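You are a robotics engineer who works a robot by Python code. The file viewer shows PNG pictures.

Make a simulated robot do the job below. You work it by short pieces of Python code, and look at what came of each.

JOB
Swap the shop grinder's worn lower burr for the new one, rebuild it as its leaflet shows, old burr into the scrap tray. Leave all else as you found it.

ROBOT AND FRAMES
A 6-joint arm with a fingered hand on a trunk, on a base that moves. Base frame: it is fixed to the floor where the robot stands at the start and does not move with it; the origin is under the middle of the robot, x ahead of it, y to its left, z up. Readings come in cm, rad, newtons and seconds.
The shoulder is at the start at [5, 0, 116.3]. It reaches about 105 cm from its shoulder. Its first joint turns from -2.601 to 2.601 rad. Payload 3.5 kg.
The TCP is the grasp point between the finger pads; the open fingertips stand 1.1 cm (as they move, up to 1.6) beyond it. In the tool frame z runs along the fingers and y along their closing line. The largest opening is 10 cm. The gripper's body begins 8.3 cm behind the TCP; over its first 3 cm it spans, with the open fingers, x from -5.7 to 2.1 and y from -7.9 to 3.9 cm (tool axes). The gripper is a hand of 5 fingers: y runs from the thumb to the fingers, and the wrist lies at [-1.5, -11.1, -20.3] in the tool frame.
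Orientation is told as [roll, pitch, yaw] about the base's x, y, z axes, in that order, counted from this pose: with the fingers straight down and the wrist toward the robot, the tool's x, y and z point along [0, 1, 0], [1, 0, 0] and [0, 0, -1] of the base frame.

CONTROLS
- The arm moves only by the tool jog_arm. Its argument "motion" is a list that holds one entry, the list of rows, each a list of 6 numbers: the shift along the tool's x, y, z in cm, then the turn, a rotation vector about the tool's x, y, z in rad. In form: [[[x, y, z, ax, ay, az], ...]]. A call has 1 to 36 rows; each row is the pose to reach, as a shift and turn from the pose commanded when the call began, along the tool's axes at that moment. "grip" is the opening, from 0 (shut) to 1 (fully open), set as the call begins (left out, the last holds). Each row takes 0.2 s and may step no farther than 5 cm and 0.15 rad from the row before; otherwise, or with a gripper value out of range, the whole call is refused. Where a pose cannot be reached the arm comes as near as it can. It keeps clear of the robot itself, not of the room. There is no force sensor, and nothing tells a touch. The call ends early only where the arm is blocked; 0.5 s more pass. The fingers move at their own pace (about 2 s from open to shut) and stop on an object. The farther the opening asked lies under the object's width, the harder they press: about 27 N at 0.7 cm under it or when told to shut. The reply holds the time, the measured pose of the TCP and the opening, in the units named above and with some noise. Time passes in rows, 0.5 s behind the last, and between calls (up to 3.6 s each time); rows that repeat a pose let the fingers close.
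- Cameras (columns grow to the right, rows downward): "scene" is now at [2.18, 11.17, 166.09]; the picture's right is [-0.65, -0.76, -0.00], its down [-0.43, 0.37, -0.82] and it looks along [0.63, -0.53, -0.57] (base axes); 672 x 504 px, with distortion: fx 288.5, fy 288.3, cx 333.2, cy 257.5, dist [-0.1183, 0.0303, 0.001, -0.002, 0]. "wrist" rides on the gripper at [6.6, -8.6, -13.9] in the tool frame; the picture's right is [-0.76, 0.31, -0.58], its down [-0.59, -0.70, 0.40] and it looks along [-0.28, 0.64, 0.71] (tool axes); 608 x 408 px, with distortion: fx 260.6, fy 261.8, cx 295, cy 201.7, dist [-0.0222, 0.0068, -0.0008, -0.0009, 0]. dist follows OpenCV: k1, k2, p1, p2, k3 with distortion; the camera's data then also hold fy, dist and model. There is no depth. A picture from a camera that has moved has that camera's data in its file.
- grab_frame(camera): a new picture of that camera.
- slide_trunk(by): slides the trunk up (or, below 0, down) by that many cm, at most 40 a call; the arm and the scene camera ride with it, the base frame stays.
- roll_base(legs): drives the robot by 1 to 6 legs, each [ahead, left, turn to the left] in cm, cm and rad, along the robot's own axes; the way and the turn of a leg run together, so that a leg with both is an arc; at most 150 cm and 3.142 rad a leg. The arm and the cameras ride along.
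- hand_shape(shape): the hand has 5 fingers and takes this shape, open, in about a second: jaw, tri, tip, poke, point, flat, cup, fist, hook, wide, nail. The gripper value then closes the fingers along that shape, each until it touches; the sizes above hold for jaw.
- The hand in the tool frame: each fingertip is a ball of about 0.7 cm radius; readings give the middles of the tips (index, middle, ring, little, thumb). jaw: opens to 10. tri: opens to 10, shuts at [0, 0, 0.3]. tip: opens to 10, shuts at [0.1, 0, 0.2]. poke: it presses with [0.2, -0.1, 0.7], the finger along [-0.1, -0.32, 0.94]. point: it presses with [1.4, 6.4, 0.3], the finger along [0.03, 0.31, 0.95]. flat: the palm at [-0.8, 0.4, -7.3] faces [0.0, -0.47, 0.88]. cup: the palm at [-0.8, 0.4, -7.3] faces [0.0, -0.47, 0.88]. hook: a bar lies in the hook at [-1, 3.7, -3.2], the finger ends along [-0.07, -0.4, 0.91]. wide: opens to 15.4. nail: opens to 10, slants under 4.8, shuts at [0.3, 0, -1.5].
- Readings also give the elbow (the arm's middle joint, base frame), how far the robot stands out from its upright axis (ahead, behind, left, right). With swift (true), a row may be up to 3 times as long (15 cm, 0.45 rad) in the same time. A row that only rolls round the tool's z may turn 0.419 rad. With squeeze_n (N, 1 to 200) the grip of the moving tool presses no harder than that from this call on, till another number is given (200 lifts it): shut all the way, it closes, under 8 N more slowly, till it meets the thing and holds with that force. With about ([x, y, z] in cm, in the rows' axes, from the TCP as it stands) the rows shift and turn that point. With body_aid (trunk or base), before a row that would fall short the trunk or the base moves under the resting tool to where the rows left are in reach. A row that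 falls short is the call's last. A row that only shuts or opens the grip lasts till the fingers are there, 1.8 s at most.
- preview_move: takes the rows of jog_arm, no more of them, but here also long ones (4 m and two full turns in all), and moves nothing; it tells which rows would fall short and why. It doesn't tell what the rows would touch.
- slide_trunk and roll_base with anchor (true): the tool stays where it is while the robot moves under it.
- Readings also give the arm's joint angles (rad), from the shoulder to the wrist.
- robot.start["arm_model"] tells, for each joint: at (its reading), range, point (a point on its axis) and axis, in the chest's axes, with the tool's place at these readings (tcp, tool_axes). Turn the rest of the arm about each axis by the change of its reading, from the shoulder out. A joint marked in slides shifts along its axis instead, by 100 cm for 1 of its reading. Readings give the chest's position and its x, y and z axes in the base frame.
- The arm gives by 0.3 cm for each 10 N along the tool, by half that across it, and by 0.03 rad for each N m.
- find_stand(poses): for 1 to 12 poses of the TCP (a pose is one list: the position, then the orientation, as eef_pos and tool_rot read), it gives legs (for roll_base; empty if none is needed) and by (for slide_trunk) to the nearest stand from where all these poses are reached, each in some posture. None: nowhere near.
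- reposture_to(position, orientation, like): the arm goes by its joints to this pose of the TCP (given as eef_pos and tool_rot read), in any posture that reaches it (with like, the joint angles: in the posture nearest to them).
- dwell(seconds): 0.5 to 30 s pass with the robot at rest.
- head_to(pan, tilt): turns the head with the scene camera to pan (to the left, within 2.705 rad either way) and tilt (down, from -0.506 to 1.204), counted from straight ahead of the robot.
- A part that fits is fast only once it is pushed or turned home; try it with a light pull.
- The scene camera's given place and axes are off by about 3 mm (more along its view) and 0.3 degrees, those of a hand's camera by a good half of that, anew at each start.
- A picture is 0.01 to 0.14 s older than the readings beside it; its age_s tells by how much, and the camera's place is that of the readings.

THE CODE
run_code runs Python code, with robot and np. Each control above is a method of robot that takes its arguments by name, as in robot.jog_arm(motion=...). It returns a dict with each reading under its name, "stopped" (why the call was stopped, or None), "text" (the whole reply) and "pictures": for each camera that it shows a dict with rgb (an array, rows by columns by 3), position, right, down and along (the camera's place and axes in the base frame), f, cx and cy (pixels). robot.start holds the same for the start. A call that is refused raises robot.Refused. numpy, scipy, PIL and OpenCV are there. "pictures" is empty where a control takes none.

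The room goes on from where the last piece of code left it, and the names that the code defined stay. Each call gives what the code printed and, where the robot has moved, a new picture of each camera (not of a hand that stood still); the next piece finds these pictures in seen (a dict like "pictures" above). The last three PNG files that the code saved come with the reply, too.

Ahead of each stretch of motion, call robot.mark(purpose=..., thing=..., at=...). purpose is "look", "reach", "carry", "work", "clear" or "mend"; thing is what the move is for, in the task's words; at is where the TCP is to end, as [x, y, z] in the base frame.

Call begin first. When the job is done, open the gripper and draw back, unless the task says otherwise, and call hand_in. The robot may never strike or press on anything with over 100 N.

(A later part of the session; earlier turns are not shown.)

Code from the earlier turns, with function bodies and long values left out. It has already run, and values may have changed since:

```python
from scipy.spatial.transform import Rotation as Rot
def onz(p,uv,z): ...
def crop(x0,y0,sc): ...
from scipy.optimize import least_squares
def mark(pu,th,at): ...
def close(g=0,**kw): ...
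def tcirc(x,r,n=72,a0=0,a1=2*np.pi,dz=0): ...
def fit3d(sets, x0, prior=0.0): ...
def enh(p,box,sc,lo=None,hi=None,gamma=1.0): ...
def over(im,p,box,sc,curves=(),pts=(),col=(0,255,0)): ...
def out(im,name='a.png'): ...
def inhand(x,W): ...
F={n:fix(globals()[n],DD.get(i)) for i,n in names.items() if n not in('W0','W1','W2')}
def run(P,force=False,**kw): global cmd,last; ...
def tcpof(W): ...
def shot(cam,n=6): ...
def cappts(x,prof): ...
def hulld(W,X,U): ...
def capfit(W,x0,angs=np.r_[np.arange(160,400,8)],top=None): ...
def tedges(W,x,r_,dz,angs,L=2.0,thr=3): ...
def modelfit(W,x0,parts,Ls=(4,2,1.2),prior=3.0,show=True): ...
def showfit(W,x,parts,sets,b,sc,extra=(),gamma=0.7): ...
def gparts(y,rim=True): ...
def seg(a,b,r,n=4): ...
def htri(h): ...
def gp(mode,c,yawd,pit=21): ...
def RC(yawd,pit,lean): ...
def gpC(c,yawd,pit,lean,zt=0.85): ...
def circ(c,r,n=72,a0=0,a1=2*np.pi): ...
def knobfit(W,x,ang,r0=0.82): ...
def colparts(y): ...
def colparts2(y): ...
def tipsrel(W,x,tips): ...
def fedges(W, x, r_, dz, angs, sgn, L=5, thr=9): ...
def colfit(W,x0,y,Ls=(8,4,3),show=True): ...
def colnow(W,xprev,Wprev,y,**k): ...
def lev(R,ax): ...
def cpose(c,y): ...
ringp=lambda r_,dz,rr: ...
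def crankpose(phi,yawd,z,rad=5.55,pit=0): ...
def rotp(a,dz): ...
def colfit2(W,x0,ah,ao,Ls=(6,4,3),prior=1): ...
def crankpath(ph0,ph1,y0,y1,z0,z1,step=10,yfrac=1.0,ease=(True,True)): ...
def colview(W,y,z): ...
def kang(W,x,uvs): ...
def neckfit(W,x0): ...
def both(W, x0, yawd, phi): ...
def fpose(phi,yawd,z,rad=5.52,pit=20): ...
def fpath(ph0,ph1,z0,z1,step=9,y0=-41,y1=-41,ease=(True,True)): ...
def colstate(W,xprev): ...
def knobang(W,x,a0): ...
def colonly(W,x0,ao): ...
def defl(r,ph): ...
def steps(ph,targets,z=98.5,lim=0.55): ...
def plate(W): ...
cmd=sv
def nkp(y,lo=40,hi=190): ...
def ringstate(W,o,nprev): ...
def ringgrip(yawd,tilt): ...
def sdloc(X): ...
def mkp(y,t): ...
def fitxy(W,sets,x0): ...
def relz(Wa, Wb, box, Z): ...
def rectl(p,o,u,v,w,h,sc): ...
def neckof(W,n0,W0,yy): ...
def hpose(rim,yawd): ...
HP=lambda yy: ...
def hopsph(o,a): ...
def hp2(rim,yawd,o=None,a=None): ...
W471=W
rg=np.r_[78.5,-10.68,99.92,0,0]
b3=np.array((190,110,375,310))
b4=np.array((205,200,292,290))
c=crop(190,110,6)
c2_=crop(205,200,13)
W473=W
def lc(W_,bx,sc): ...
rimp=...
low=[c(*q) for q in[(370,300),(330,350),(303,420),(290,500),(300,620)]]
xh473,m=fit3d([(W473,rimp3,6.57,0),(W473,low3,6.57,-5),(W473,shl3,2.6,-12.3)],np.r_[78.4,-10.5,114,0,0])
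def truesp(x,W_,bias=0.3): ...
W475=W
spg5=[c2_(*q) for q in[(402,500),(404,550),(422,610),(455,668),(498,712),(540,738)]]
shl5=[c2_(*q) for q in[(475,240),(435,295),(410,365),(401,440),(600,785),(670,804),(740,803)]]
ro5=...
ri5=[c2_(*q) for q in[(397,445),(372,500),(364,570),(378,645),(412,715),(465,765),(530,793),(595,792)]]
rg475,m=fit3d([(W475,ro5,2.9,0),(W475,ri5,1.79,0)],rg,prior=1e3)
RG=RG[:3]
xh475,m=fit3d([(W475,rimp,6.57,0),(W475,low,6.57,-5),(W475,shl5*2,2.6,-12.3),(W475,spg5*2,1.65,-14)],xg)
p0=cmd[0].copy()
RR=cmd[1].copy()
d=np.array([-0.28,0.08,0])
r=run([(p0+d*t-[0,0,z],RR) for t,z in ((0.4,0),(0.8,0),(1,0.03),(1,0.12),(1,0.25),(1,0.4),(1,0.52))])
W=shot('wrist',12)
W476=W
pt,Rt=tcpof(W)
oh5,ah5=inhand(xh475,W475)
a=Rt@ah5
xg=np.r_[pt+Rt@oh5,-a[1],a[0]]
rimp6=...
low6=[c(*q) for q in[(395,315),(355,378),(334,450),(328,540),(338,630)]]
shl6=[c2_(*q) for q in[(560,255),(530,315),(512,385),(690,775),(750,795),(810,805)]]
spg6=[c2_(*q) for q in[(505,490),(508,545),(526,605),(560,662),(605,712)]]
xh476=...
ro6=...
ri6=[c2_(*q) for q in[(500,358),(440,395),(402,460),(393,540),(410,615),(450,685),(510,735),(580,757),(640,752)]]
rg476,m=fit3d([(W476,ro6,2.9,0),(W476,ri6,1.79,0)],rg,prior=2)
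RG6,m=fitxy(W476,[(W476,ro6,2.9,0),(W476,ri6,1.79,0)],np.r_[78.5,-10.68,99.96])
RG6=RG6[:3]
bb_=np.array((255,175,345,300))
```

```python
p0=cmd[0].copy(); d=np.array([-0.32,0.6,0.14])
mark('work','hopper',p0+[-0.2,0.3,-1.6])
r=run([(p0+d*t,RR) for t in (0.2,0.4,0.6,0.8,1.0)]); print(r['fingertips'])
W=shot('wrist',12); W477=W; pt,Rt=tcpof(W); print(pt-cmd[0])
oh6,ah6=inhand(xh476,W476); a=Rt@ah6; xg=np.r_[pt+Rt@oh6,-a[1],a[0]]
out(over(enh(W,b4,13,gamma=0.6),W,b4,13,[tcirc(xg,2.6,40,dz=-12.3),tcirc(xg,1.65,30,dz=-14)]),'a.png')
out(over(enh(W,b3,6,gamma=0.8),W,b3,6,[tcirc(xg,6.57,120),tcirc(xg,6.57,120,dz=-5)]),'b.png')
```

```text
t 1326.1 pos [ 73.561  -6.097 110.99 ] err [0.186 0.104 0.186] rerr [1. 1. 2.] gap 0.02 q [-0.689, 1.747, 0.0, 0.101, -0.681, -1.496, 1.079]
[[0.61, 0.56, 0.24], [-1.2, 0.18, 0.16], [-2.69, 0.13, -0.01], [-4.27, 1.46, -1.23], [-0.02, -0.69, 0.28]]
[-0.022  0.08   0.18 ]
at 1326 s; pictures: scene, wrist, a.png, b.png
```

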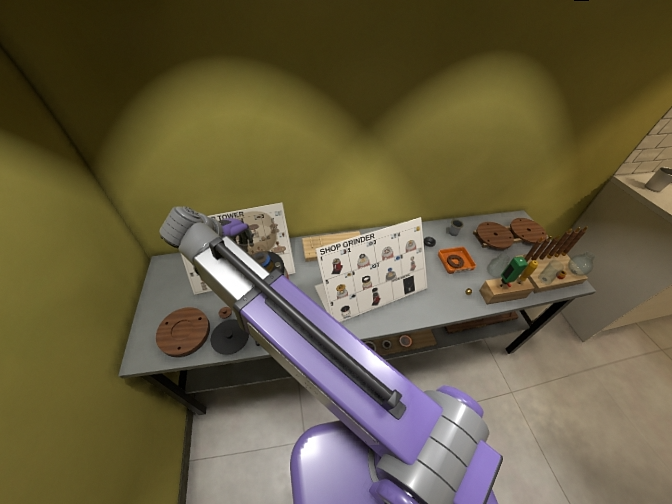

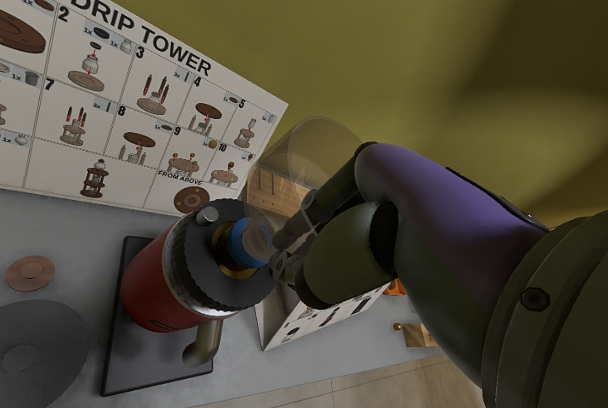

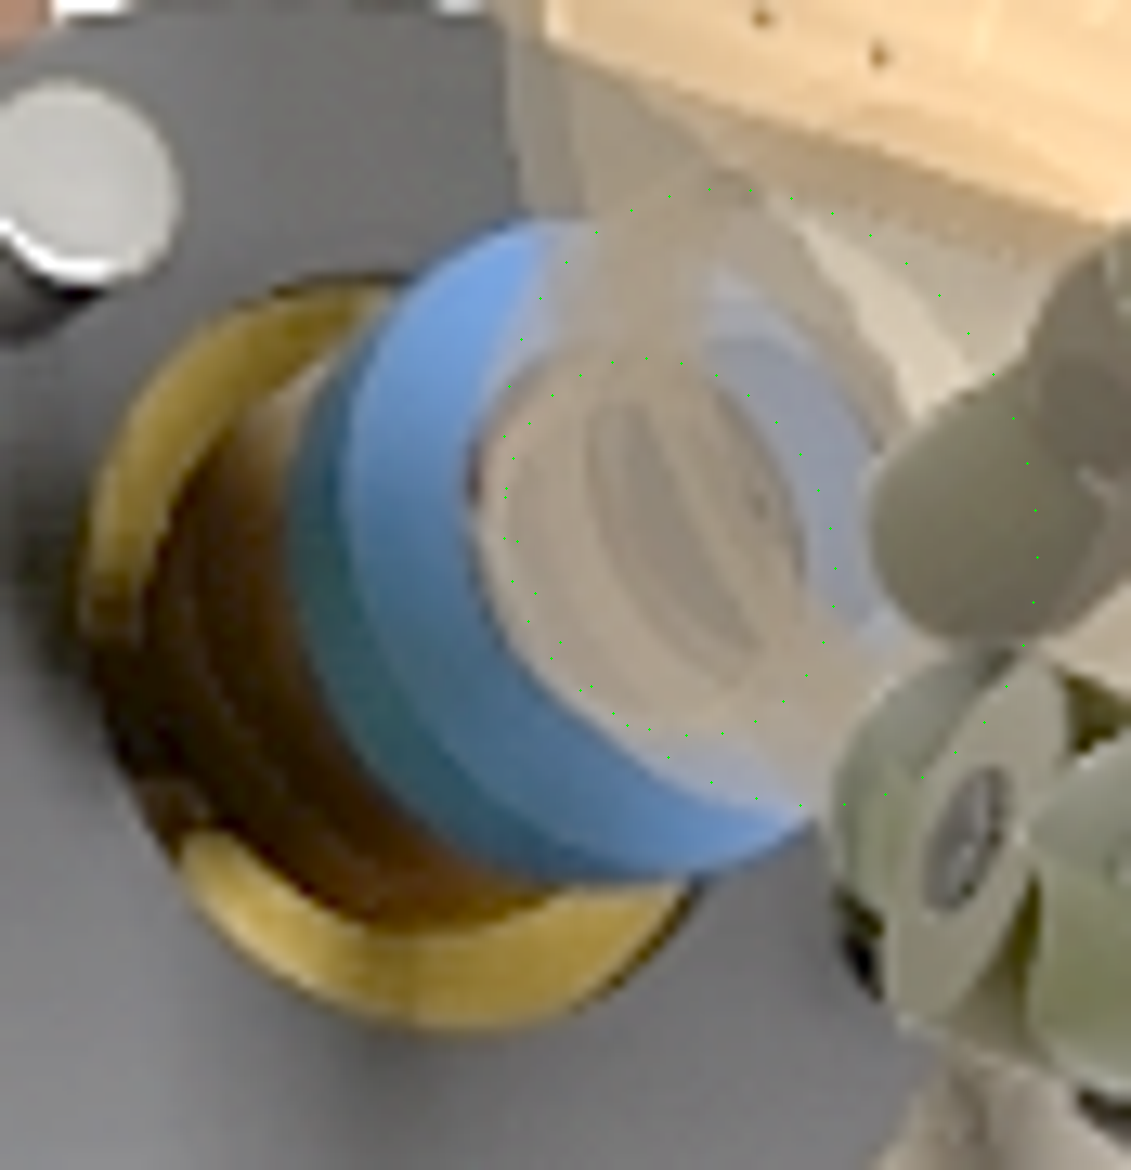

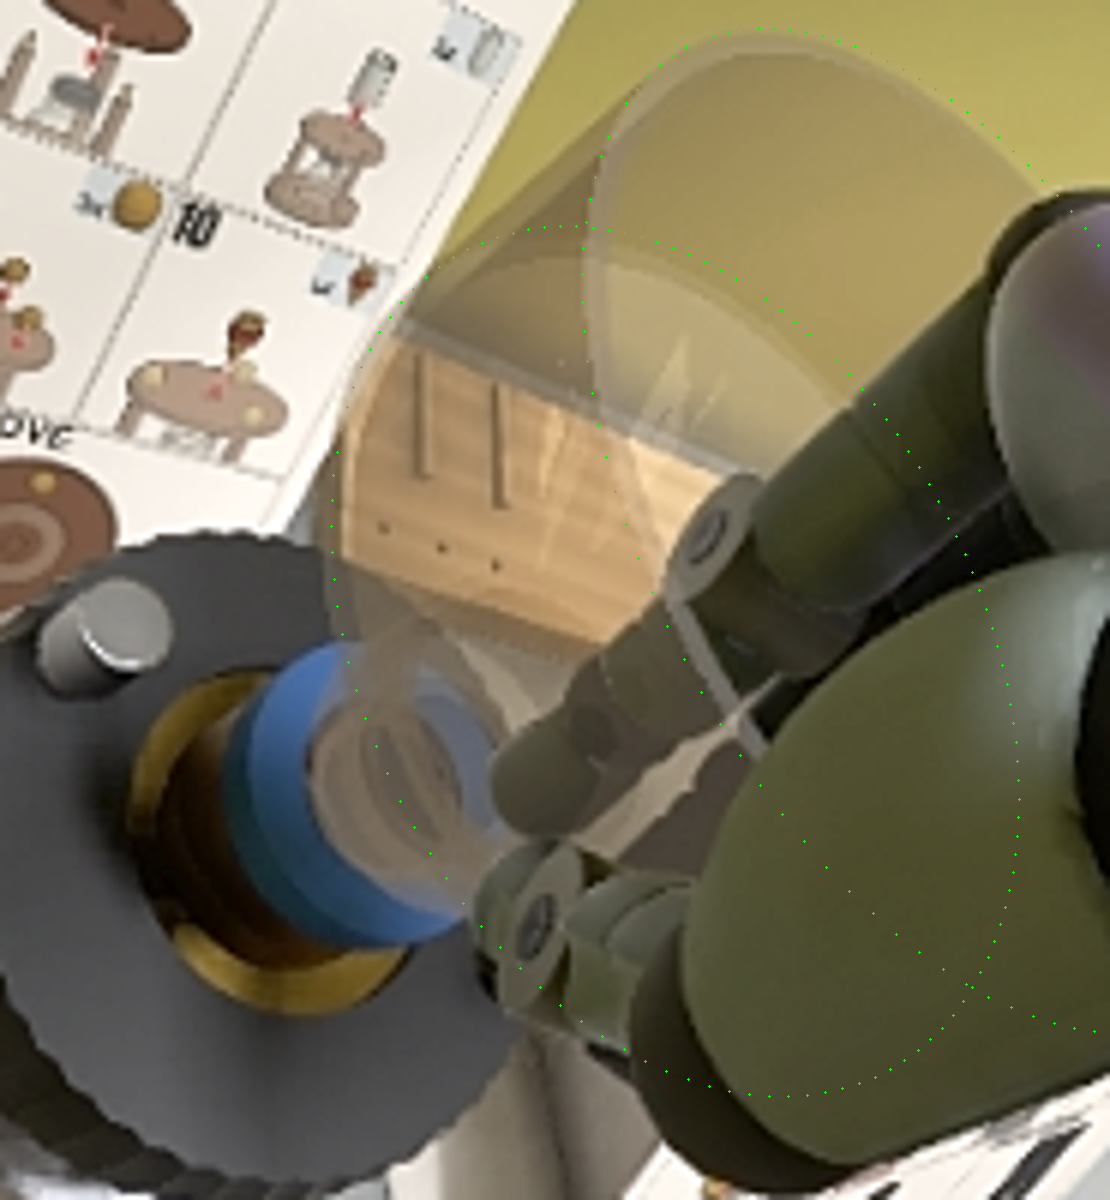

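```python
rimp7=[c(*q) for q in[(770,30),(708,43),(645,88),(602,155),(583,245),(583,345),(604,445),(666,605),(752,757),(845,43),(915,78),(985,135),(1032,182)]]
low7=[c(*q) for q in[(392,315),(350,378),(327,450),(321,540),(330,630)]]
shl7=[c2_(*q) for q in[(545,245),(510,310),(486,385),(660,770),(720,798),(790,815)]]
spg7=[c2_(*q) for q in[(479,500),(482,550),(500,610),(535,667),(580,715)]]
xh477,m=fit3d([(W477,rimp7,6.57,0),(W477,low7,6.57,-5),(W477,shl7,2.6,-12.3),(W477,spg7,1.65,-14)],xg); print(xh477[:3],np.degrees(xh477[3:]),m,*inhand(xh477,W477))
ro7=[c2_(*q) for q in[(530,220),(460,248),(400,300),(358,385),(343,480),(355,590),(395,700),(465,790),(560,850),(660,875),(750,858),(810,825)]]
ri7=[c2_(*q) for q in[(478,425),(462,490),(468,560),(495,635)]]
rg477,m=fit3d([(W477,ro7,2.9,0),(W477,ri7,1.79,0)],rg,prior=2); print('ring',rg477[:3],np.degrees(rg477[3:]),m)
RG7,m=fitxy(W477,[(W477,ro7,2.9,0),(W477,ri7,1.79,0)],np.r_[78.5,-10.68,99.96]); RG7=RG7[:3]; print(RG7,m)
for bs in (0,0.3,0.43): print(bs,truesp(xh477,W477,bs)-RG7)
out(np.hstack([lc(W_,(228,205,295,280),10) for W_ in (W476,W477)]),'a.png')
```

```text
[ 77.604  -9.966 114.412] [-1.758 -1.78 ] 0.58 [-1.985  5.691 -2.877] [-0.076  0.027 -0.997]
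ring [ 78.248 -10.477 100.188] [ 0.283 -2.274] 0.11
[ 78.308 -10.597  99.96 ] 0.02973908110793198
0 [-0.269  0.202  0.465]
0.3 [-0.136  0.002  0.165]
0.43 [-0.079 -0.084  0.035]
at 1326 s; pictures: a.png
```

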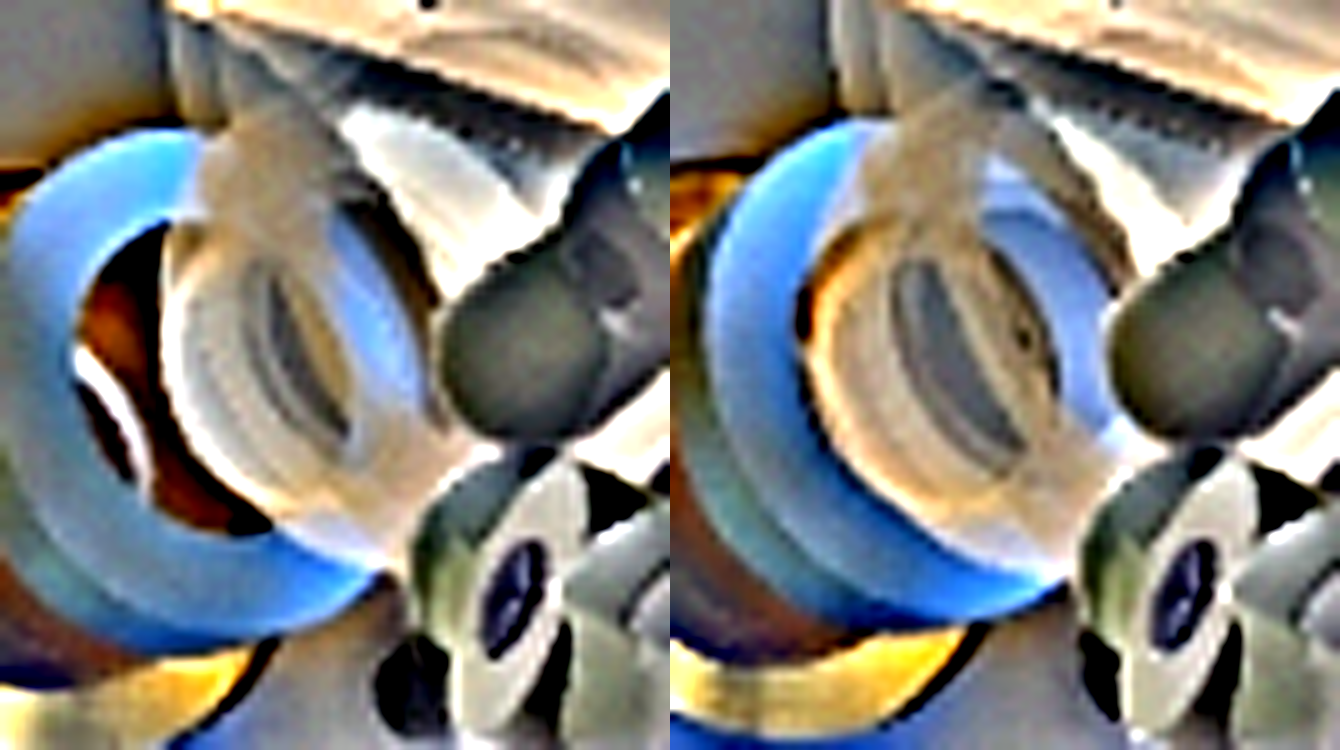

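```python
p0=cmd[0].copy()
r=run([(p0+d,RR) for d in np.array([[0.08,0,0],[0.16,0.01,0],[0.22,0.0,-0.04],[0.24,-0.03,-0.14]])]); print(r['fingertips'])
W=shot('wrist',12); W478=W; pt,Rt=tcpof(W); print(pt-cmd[0])
oh7,ah7=inhand(xh477,W477); a=Rt@ah7; xg=np.r_[pt+Rt@oh7,-a[1],a[0]]
out(over(enh(W,b4,13,gamma=0.6),W,b4,13,[tcirc(xg,2.6,40,dz=-12.3),tcirc(xg,1.65,30,dz=-14)]),'a.png')
out(over(enh(W,b3,6,gamma=0.8),W,b3,6,[tcirc(xg,6.57,120),tcirc(xg,6.57,120,dz=-5)]),'b.png')
```

```text
t 1327.1 pos [ 73.656  -6.1   110.75 ] err [0.041 0.131 0.086] rerr [2. 0. 1.] gap 0.02 q [-0.684, 1.744, 0.0, 0.103, -0.679, -1.491, 1.077]
[[0.61, 0.56, 0.24], [-1.2, 0.18, 0.16], [-2.69, 0.13, -0.01], [-4.27, 1.46, -1.23], [-0.02, -0.69, 0.28]]
[ 0.054 -0.     0.224]
at 1327 s; pictures: scene, wrist, a.png, b.png
```

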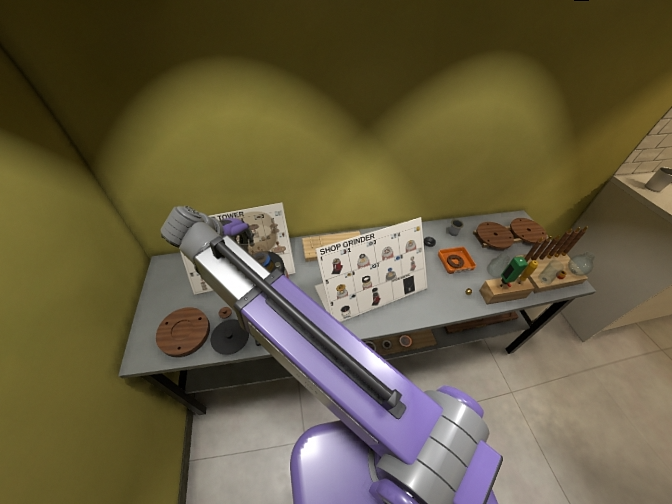

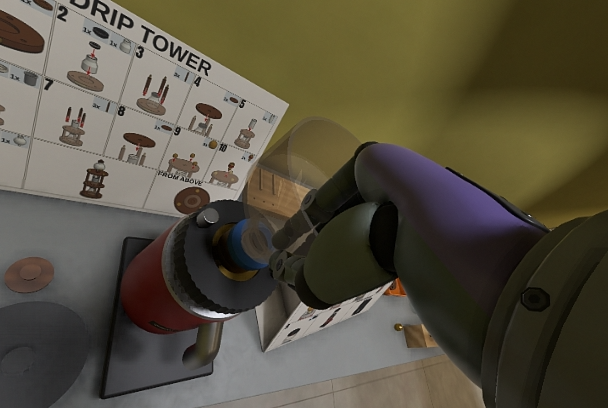

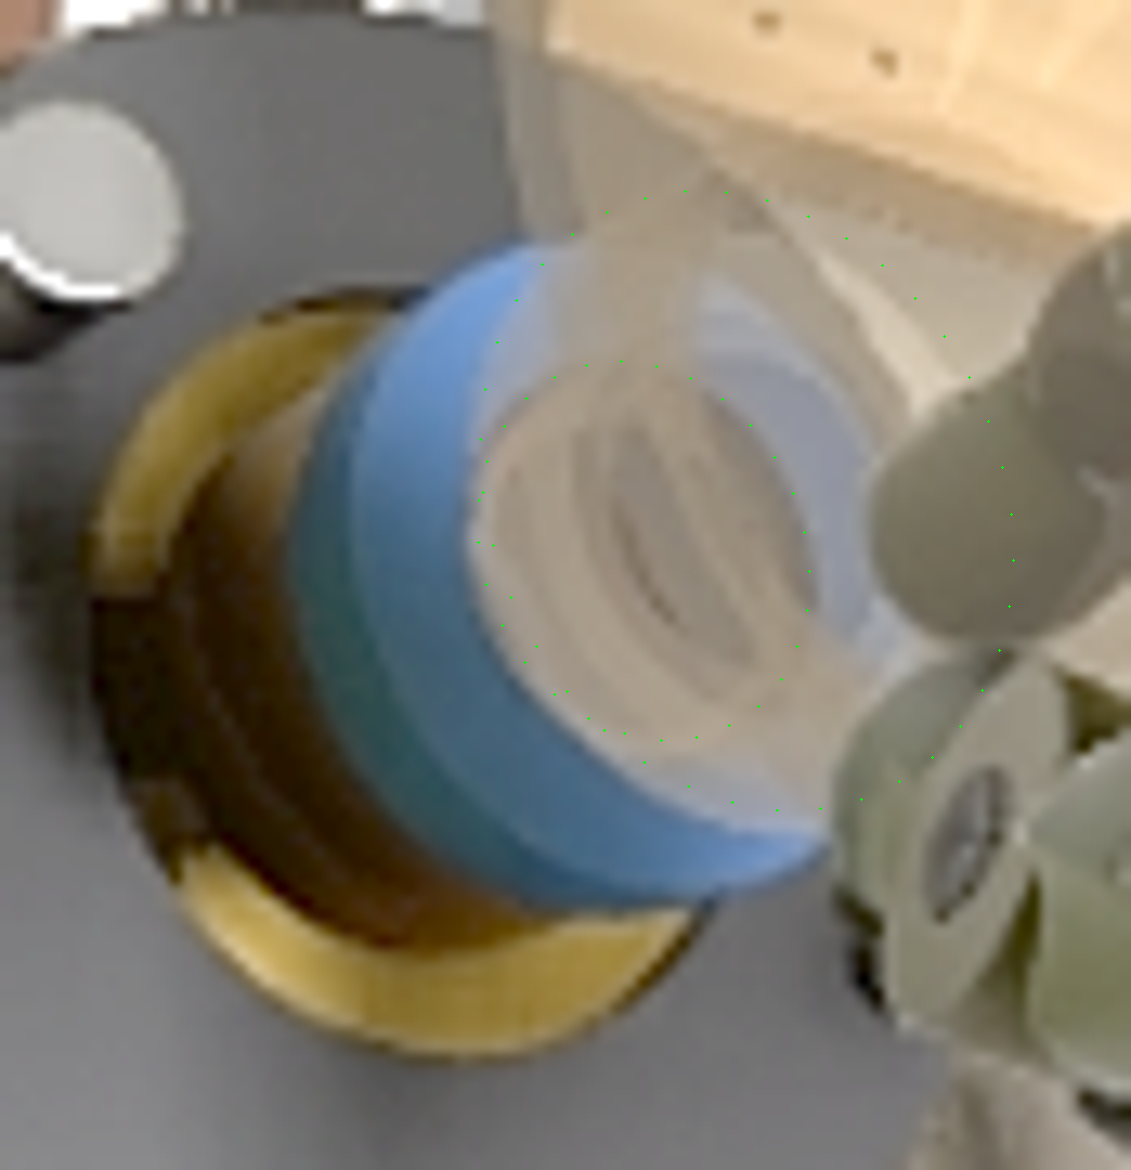

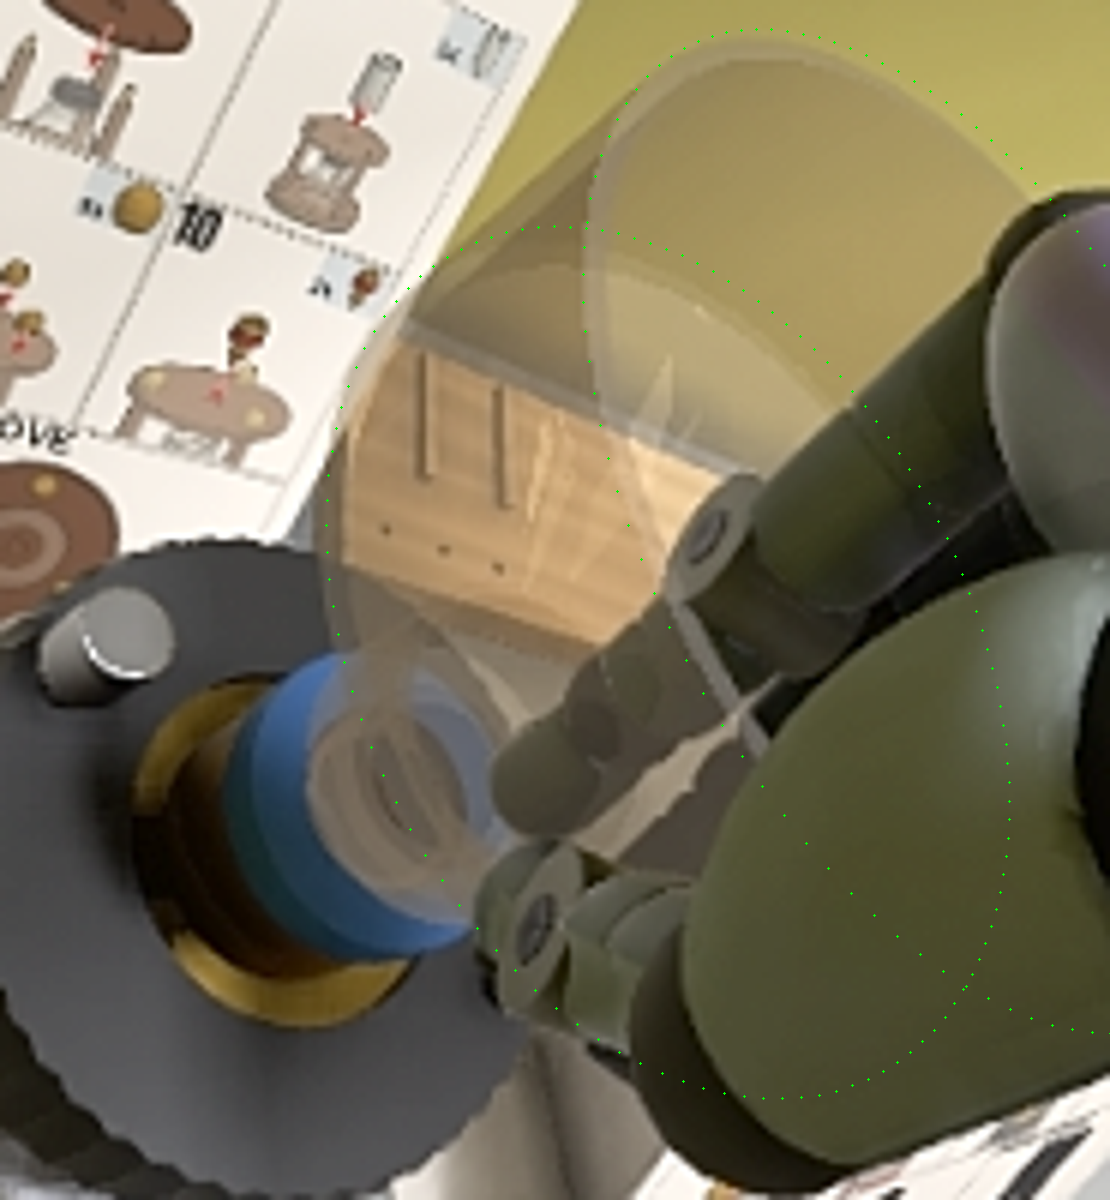

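```python
rimp8=[c(*q) for q in[(765,37),(705,48),(645,92),(602,158),(583,245),(584,345),(605,445),(668,605),(753,757),(840,50),(910,85),(980,142),(1028,190)]]
low8=[c(*q) for q in[(390,322),(348,384),(325,455),(319,545),(329,635)]]
shl8=[c2_(*q) for q in[(540,260),(500,330),(476,410),(467,500),(482,600),(525,690),(590,755),(660,803),(740,830),(810,832)]]
xh478,m=fit3d([(W478,rimp8,6.57,0),(W478,low8,6.57,-5),(W478,shl8,2.6,-12.3)],xg); print(xh478[:3],np.degrees(xh478[3:]),m,*inhand(xh478,W478))
ro8=[c2_(*q) for q in[(530,243),(460,268),(405,320),(363,405),(350,500),(362,610),(402,715),(472,805),(565,868),(665,895),(755,882),(825,845)]]
rg478,m=fit3d([(W478,ro8,2.9,0)],rg,prior=4); print('ring',rg478[:3],np.degrees(rg478[3:]),m)
RG8,m=fitxy(W478,[(W478,ro8,2.9,0)],np.r_[78.5,-10.68,99.98]); RG8=RG8[:3]; print(RG8,m)
print(truesp(xh478,W478,0.43)-RG8)
p0=cmd[0].copy(); M8=Rot.from_rotvec([*xh478[3:],0]).as_matrix(); lean=M8[:2,2]*10.5; print('lean at the pinch',lean)
d=np.r_[-lean*0.9,0]
r=run([(p0+d*t-[0,0,z],RR) for t,z in ((0.2,0.1),(0.45,0.25),(0.7,0.42),(0.9,0.62),(1,0.82),(1,1.0),(1,1.15))]); print(r['fingertips'])
W=shot('wrist',12); W479=W; pt,Rt=tcpof(W); print(pt-cmd[0])
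oh8,ah8=inhand(xh478,W478); a=Rt@ah8; xg=np.r_[pt+Rt@oh8,-a[1],a[0]]
out(over(enh(W,b3,6,gamma=0.8),W,b3,6,[tcirc(xg,6.57,120),tcirc(xg,6.57,120,dz=-5),tcirc(xg,2.6,40,dz=-12.3)]),'b.png')
out(enh(W,b4-[0,8,0,8],13,gamma=0.6),'a.png')
```

```text
[ 77.808 -10.072 114.299] [-1.168 -1.275] 0.58 [-2.005  5.594 -2.862] [-0.08   0.041 -0.996]
ring [ 78.343 -10.578 100.218] [ 0.458 -0.111] 0.12
[ 78.43  -10.715  99.98 ] 0.02421144804186852
[-0.124  0.075 -0.105]
lean at the pinch [-0.234  0.214]
t 1329.0 pos [ 73.845  -6.42  109.58 ] err [0.02  0.004 0.066] rerr [3. 1. 1.] gap 0.02 q [-0.681, 1.723, 0.0, 0.101, -0.679, -1.473, 1.086]
[[0.61, 0.56, 0.24], [-1.0, 0.17, 0.16], [-2.69, 0.13, -0.01], [-4.27, 1.46, -1.23], [-0.02, -0.69, 0.28]]
[0.191 0.068 0.072]
at 1329 s; pictures: scene, wrist, b.png, a.png
```

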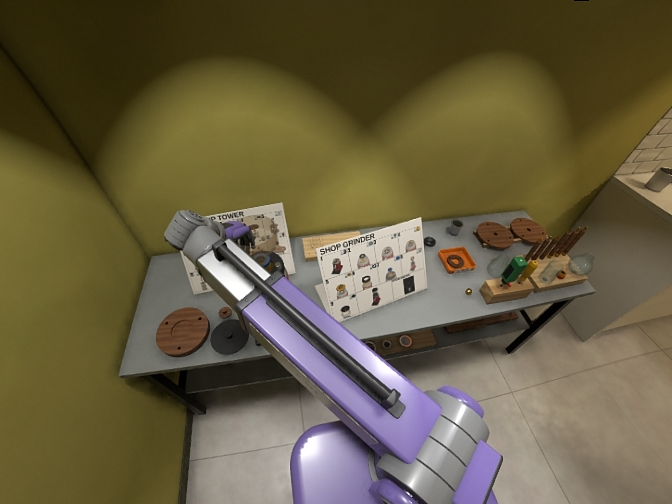

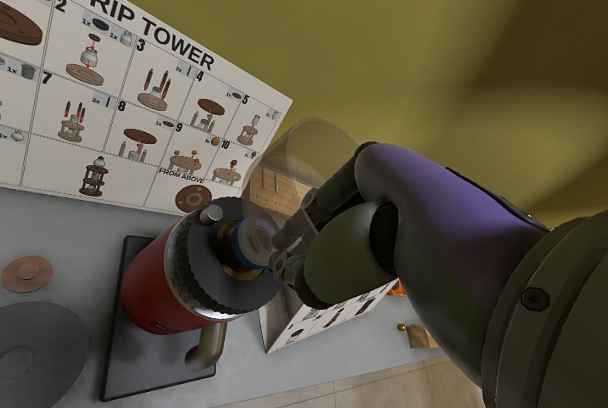

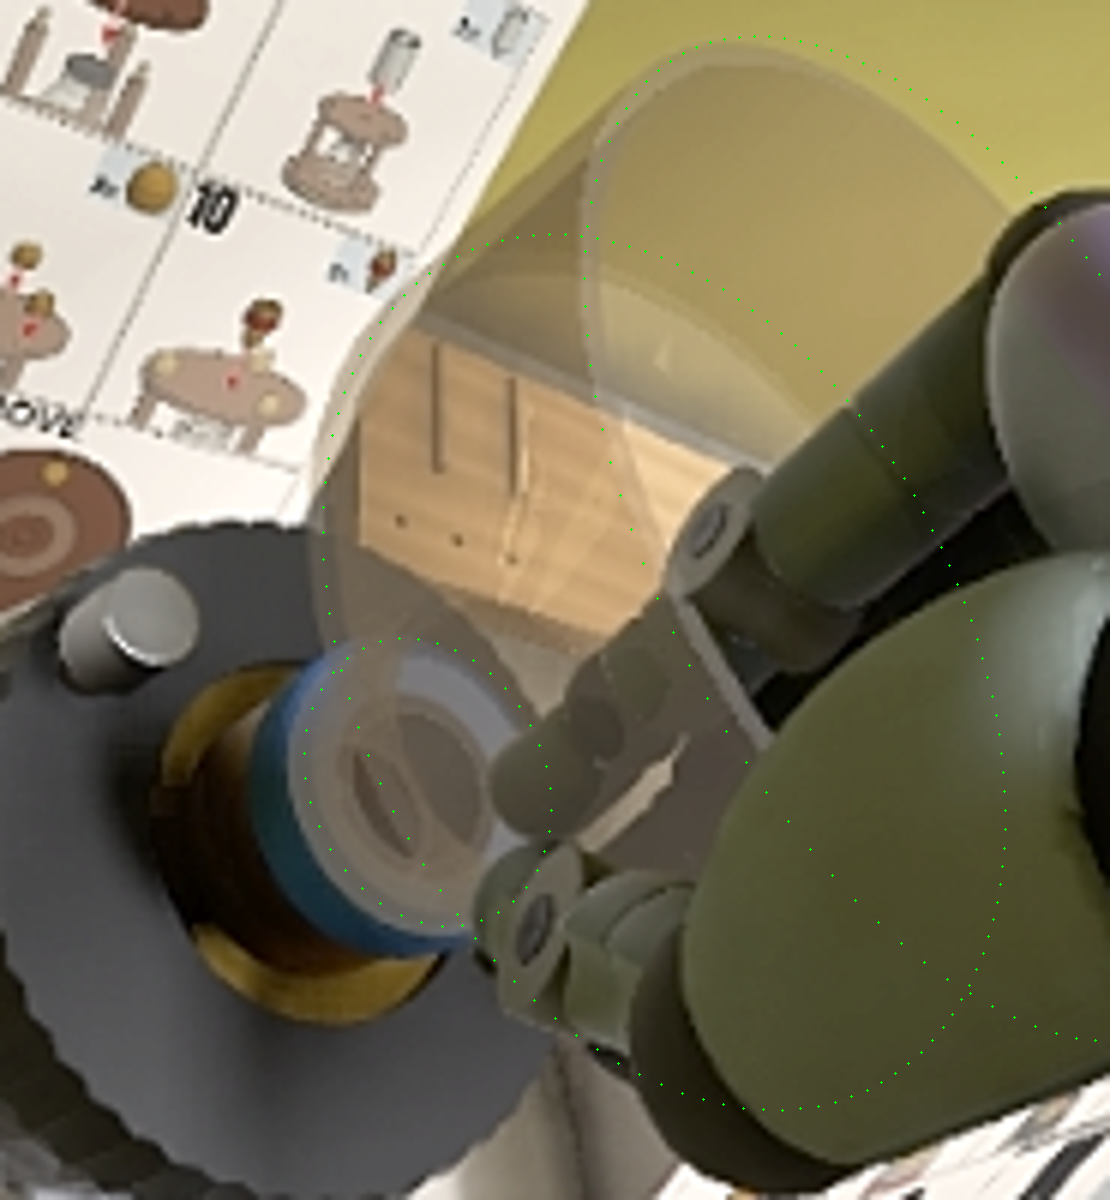

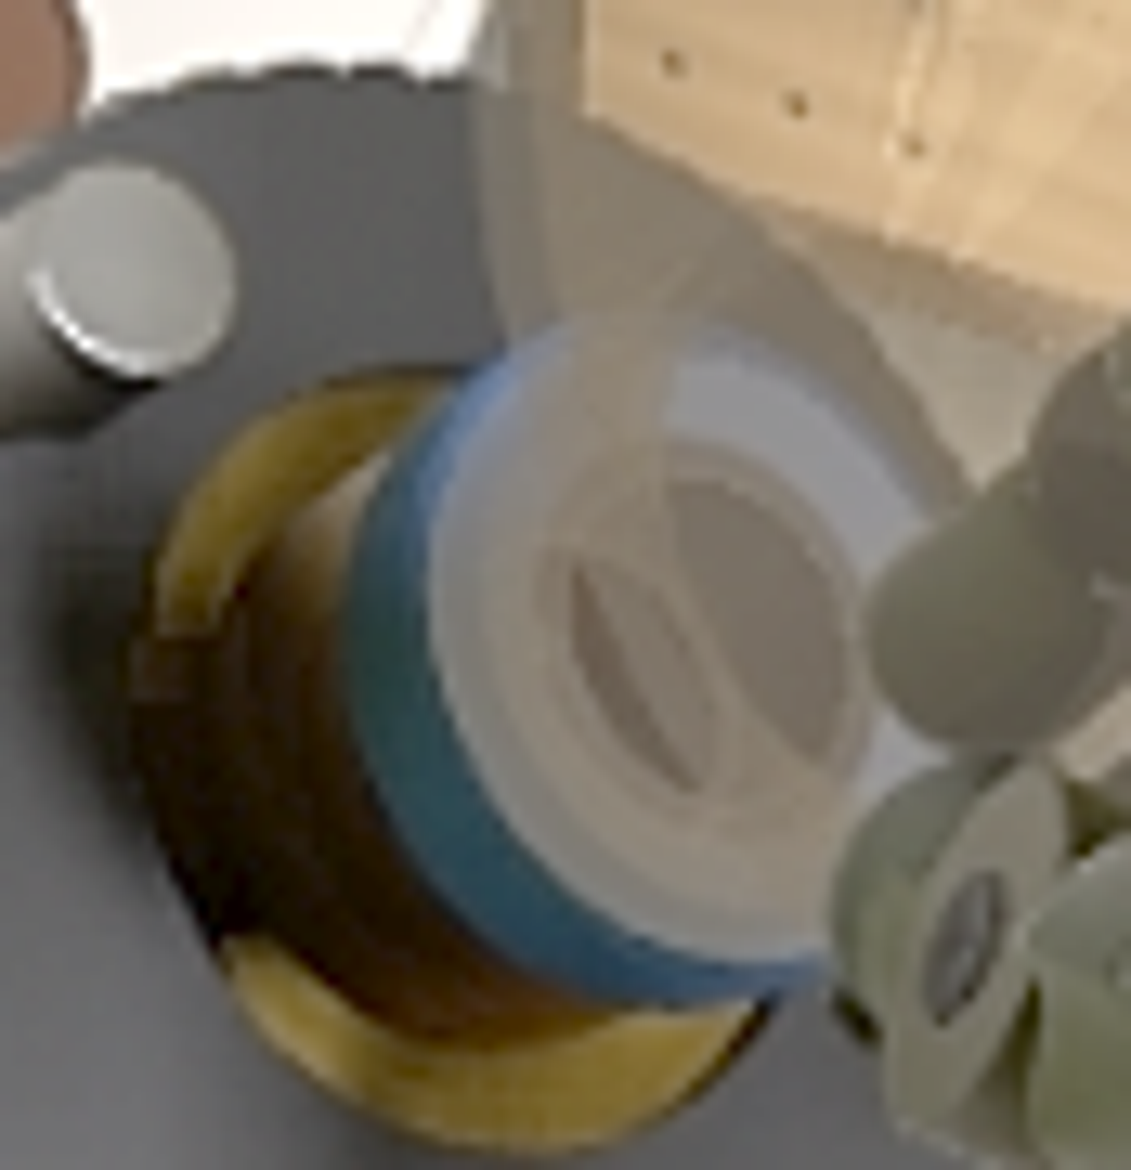

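```python
c3_=crop(205,192,13)
rimp9=[c(*q) for q in[(740,42),(685,55),(630,96),(594,160),(579,245),(583,345),(606,445),(672,605),(757,750),(810,55),(885,95),(955,155),(1005,208)]]
low9=[c(*q) for q in[(385,312),(340,378),(316,450),(308,540),(320,635)]]
shl9=[c3_(*q) for q in[(530,365),(470,425),(435,510),(427,610),(445,715),(495,815),(570,895),(660,945),(750,962),(820,950)]]
xh479,m=fit3d([(W479,rimp9,6.57,0),(W479,low9,6.57,-5),(W479,shl9,2.6,-12.3)],xg); print(xh479[:3],np.degrees(xh479[3:]),m,*inhand(xh479,W479))
fl9=[c3_(*q) for q in[(420,430),(370,510),(345,620),(355,730),(400,840),(475,925),(570,985),(670,1008),(760,1000)]]
rt9=[c3_(*q) for q in[(560,322),(490,362),(440,430),(412,510),(690,315),(780,338),(860,405),(920,490)]]
rg479,m=fit3d([(W479,rt9,2.9,0),(W479,fl9,2.9,-0.87)],rg,prior=2); print('ring',rg479[:3],np.degrees(rg479[3:]),m)
RG9,m=fitxy(W479,[(W479,rt9,2.9,0),(W479,fl9,2.9,-0.87)],np.r_[78.5,-10.68,99.9]); RG9=RG9[:3]; print(RG9,m)
nb9=[c3_(*q) for q in[(390,452),(310,500),(250,570),(290,960),(360,1020),(450,1052),(540,1042)]]
nk9,m=fitxy(W479,[(W479,nb9,2.69,-2.79)],np.r_[78.5,-10.68,99.0]); print('neck',nk9[:3],m)
for h in (0,0.15,0.3,0.45):
    X=np.array([onz(W479,e,RG9[2]+h) for e in shl9])[:,:2]-RG9[:2]
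    o3=least_squares(lambda v:np.linalg.norm(X-v[:2],axis=1)-v[2],[0,0,2.6]); print(h,'shoulder',o3.x.round(2))
bb_=b4-[0,8,0,8]
out(np.hstack([enh(W479,np.array((208,200,288,290)),9,gamma=0.6),enh(F['W15'],np.array((213,187,293,277)),9,gamma=0.6)]),'a.png')
```

```text
[ 78.392 -10.262 112.7  ] [0.152 0.573] 0.5 [-1.953  5.806 -2.564] [-0.088  0.077 -0.993]
ring [ 78.557 -10.666  99.857] [-1.234 -1.636] 0.28
[ 78.555 -10.638  99.9  ] 0.04811656586464942
neck [ 78.594 -10.592  99.   ] 0.07469423292117332
0 shoulder [-0.01  0.    2.71]
0.15 shoulder [-0.08  0.11  2.69]
0.3 shoulder [-0.14  0.21  2.67]
0.45 shoulder [-0.21  0.31  2.65]
at 1329 s; pictures: a.png
```

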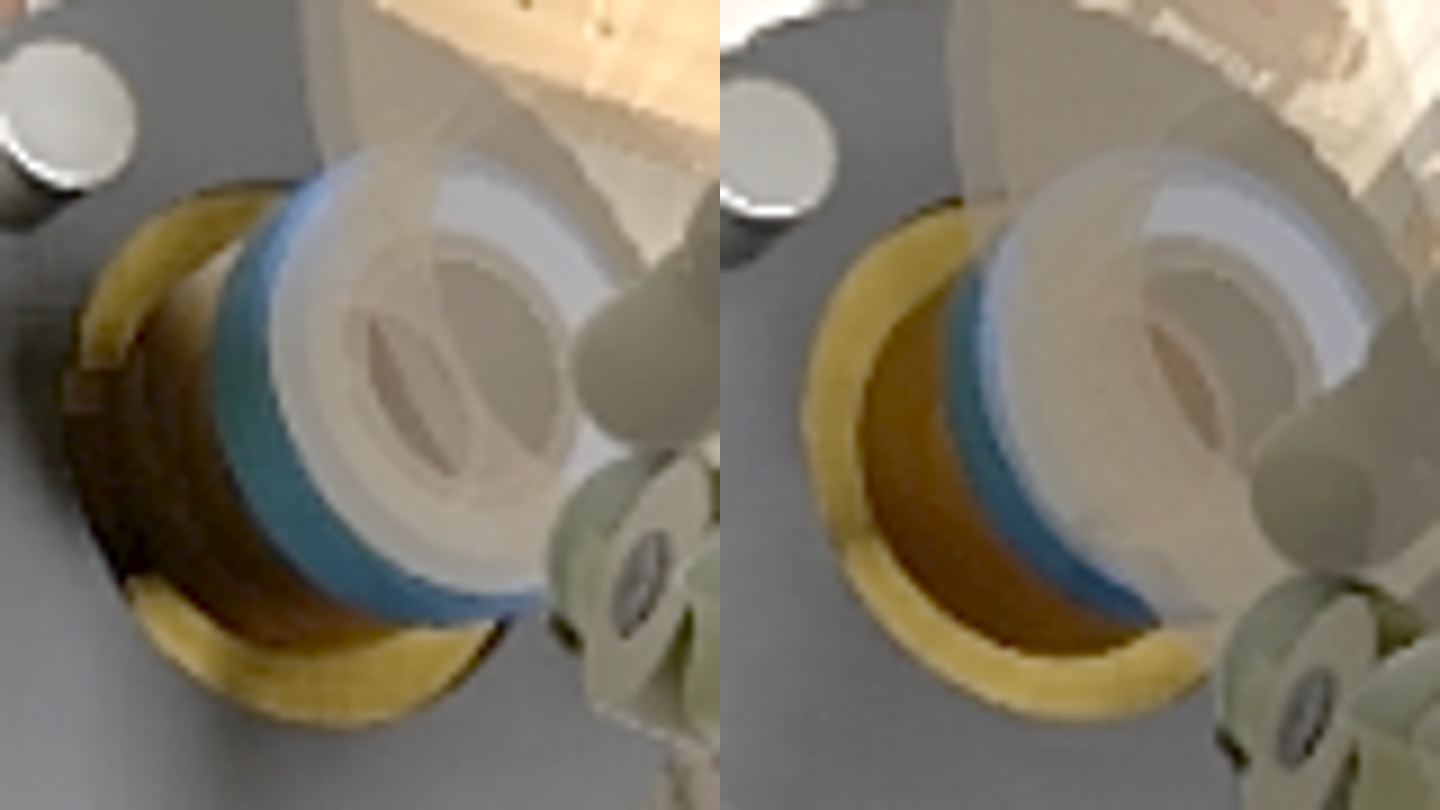

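```python
p0=cmd[0].copy(); RR=cmd[1].copy()
mark('work','hopper',p0-[0,0,0.8])
r=run([(p0-[0,0,z],RR) for z in (0.12,0.28,0.45,0.6,0.75,0.85)]); print(r['fingertips'])
W=shot('wrist',12); W480=W; pt,Rt=tcpof(W); print(pt-cmd[0])
oh9,ah9=inhand(xh479,W479); a=Rt@ah9; xg=np.r_[pt+Rt@oh9,-a[1],a[0]]
out(over(enh(W,b3,6,gamma=0.8),W,b3,6,[tcirc(xg,6.57,120),tcirc(xg,6.57,120,dz=-5),tcirc(xg,2.6,40,dz=-12.3)]),'b.png')
out(np.hstack([enh(W_,np.array((208,195,293,290)),8.5,gamma=0.6) for W_ in (W479,W480)]),'a.png')
```

```text
t 1330.4 pos [ 73.847  -6.357 109.18 ] err [0.022 0.067 0.516] rerr [ 3. -1.  1.] gap 0.02 q [-0.681, 1.714, 0.0, 0.099, -0.681, -1.464, 1.093]
[[0.61, 0.56, 0.24], [-1.04, 0.19, 0.09], [-2.91, 0.2, 0.02], [-4.27, 1.46, -1.23], [0.03, -0.76, 0.33]]
[-0.106 -0.014  0.601]
at 1330 s; pictures: scene, wrist, b.png, a.png
```

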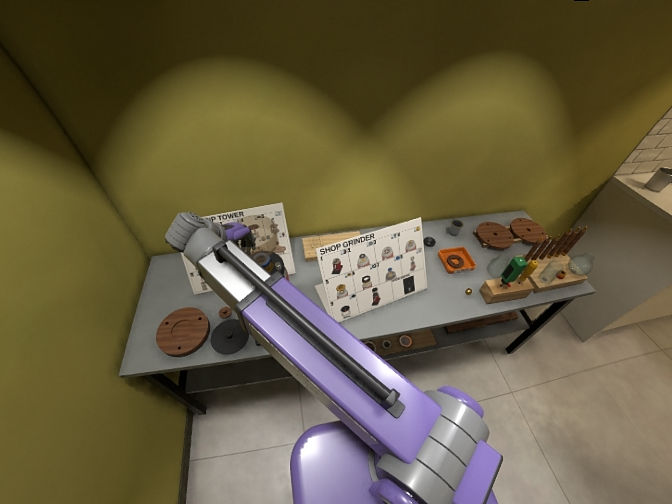

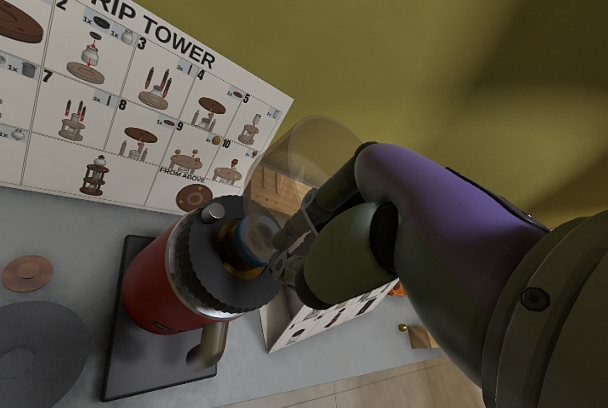

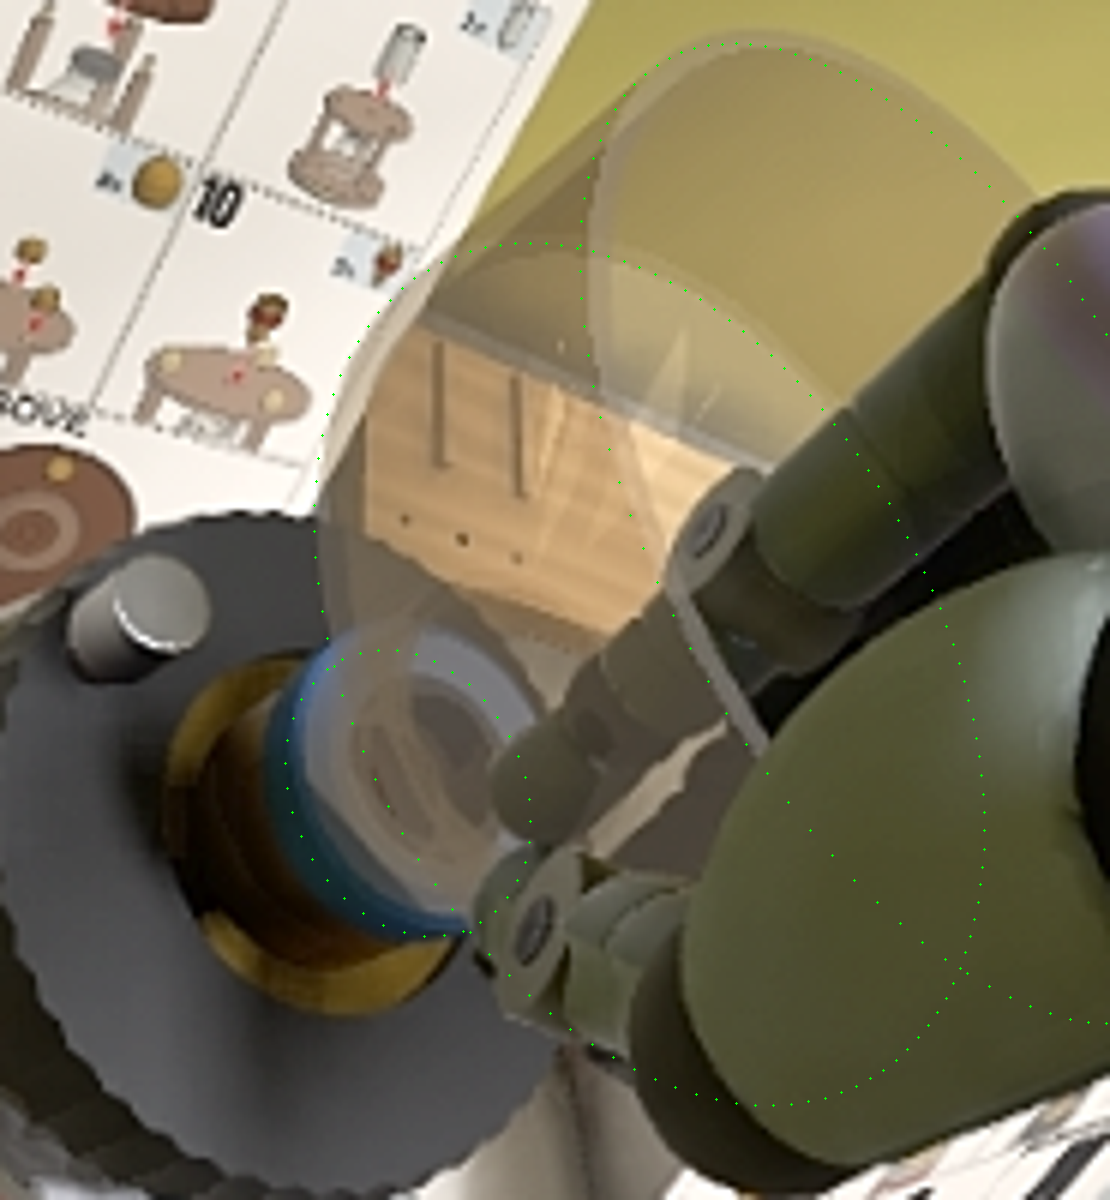

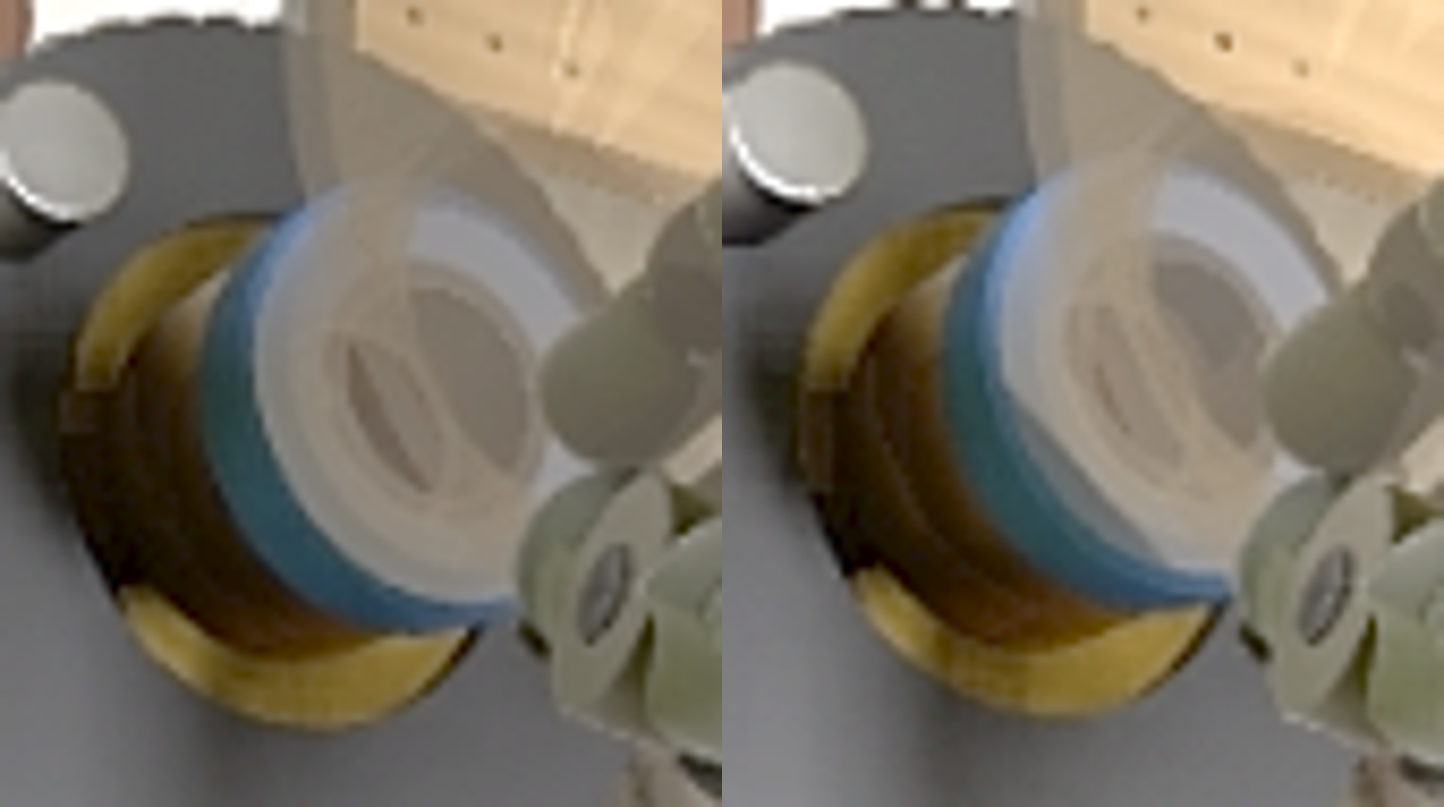

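```python
r=run([(p0-[0,0,z],RR) for z in (0.6,0.35,0.15)])
mark('clear','hopper',p0+[0,0,7])
r=close(0.34)
W=shot('wrist',12); W481=W; pt,Rt=tcpof(W); print(pt-cmd[0])
xg=np.r_[xh479[:3]+(pt-cmd[0])-(tcpof(W479)[0]-W479['cmd'][0]),0,0]
out(over(enh(W,b3,6,gamma=0.8),W,b3,6,[tcirc(xg,6.57,120),tcirc(xg,6.57,120,dz=-5)]),'b.png')
out(np.hstack([enh(W_,np.array((208,195,293,290)),8.5,gamma=0.6) for W_ in (W479,W481)]),'a.png')
```

```text
t 1331.4 pos [ 73.891  -6.469 109.42 ] err [ 0.065 -0.045  0.056] rerr [ 3. -1. -1.] gap 0.02 q [-0.681, 1.723, 0.0, 0.099, -0.677, -1.471, 1.087]
t 1333.4 pos [ 73.93   -6.426 109.41 ] err [ 0.105 -0.002  0.046] rerr [ 1. -0.  1.] gap 3.34 q [-0.681, 1.721, 0.0, 0.101, -0.681, -1.471, 1.087]
tips [[0.54, 2.44, 0.39], [-1.08, 2.45, 0.36], [-2.75, 2.36, 0.06], [-4.26, 3.02, -1.2], [0.08, -2.47, 0.28]]
[-0.011  0.05   0.254]
at 1333 s; pictures: scene, wrist, b.png, a.png
```

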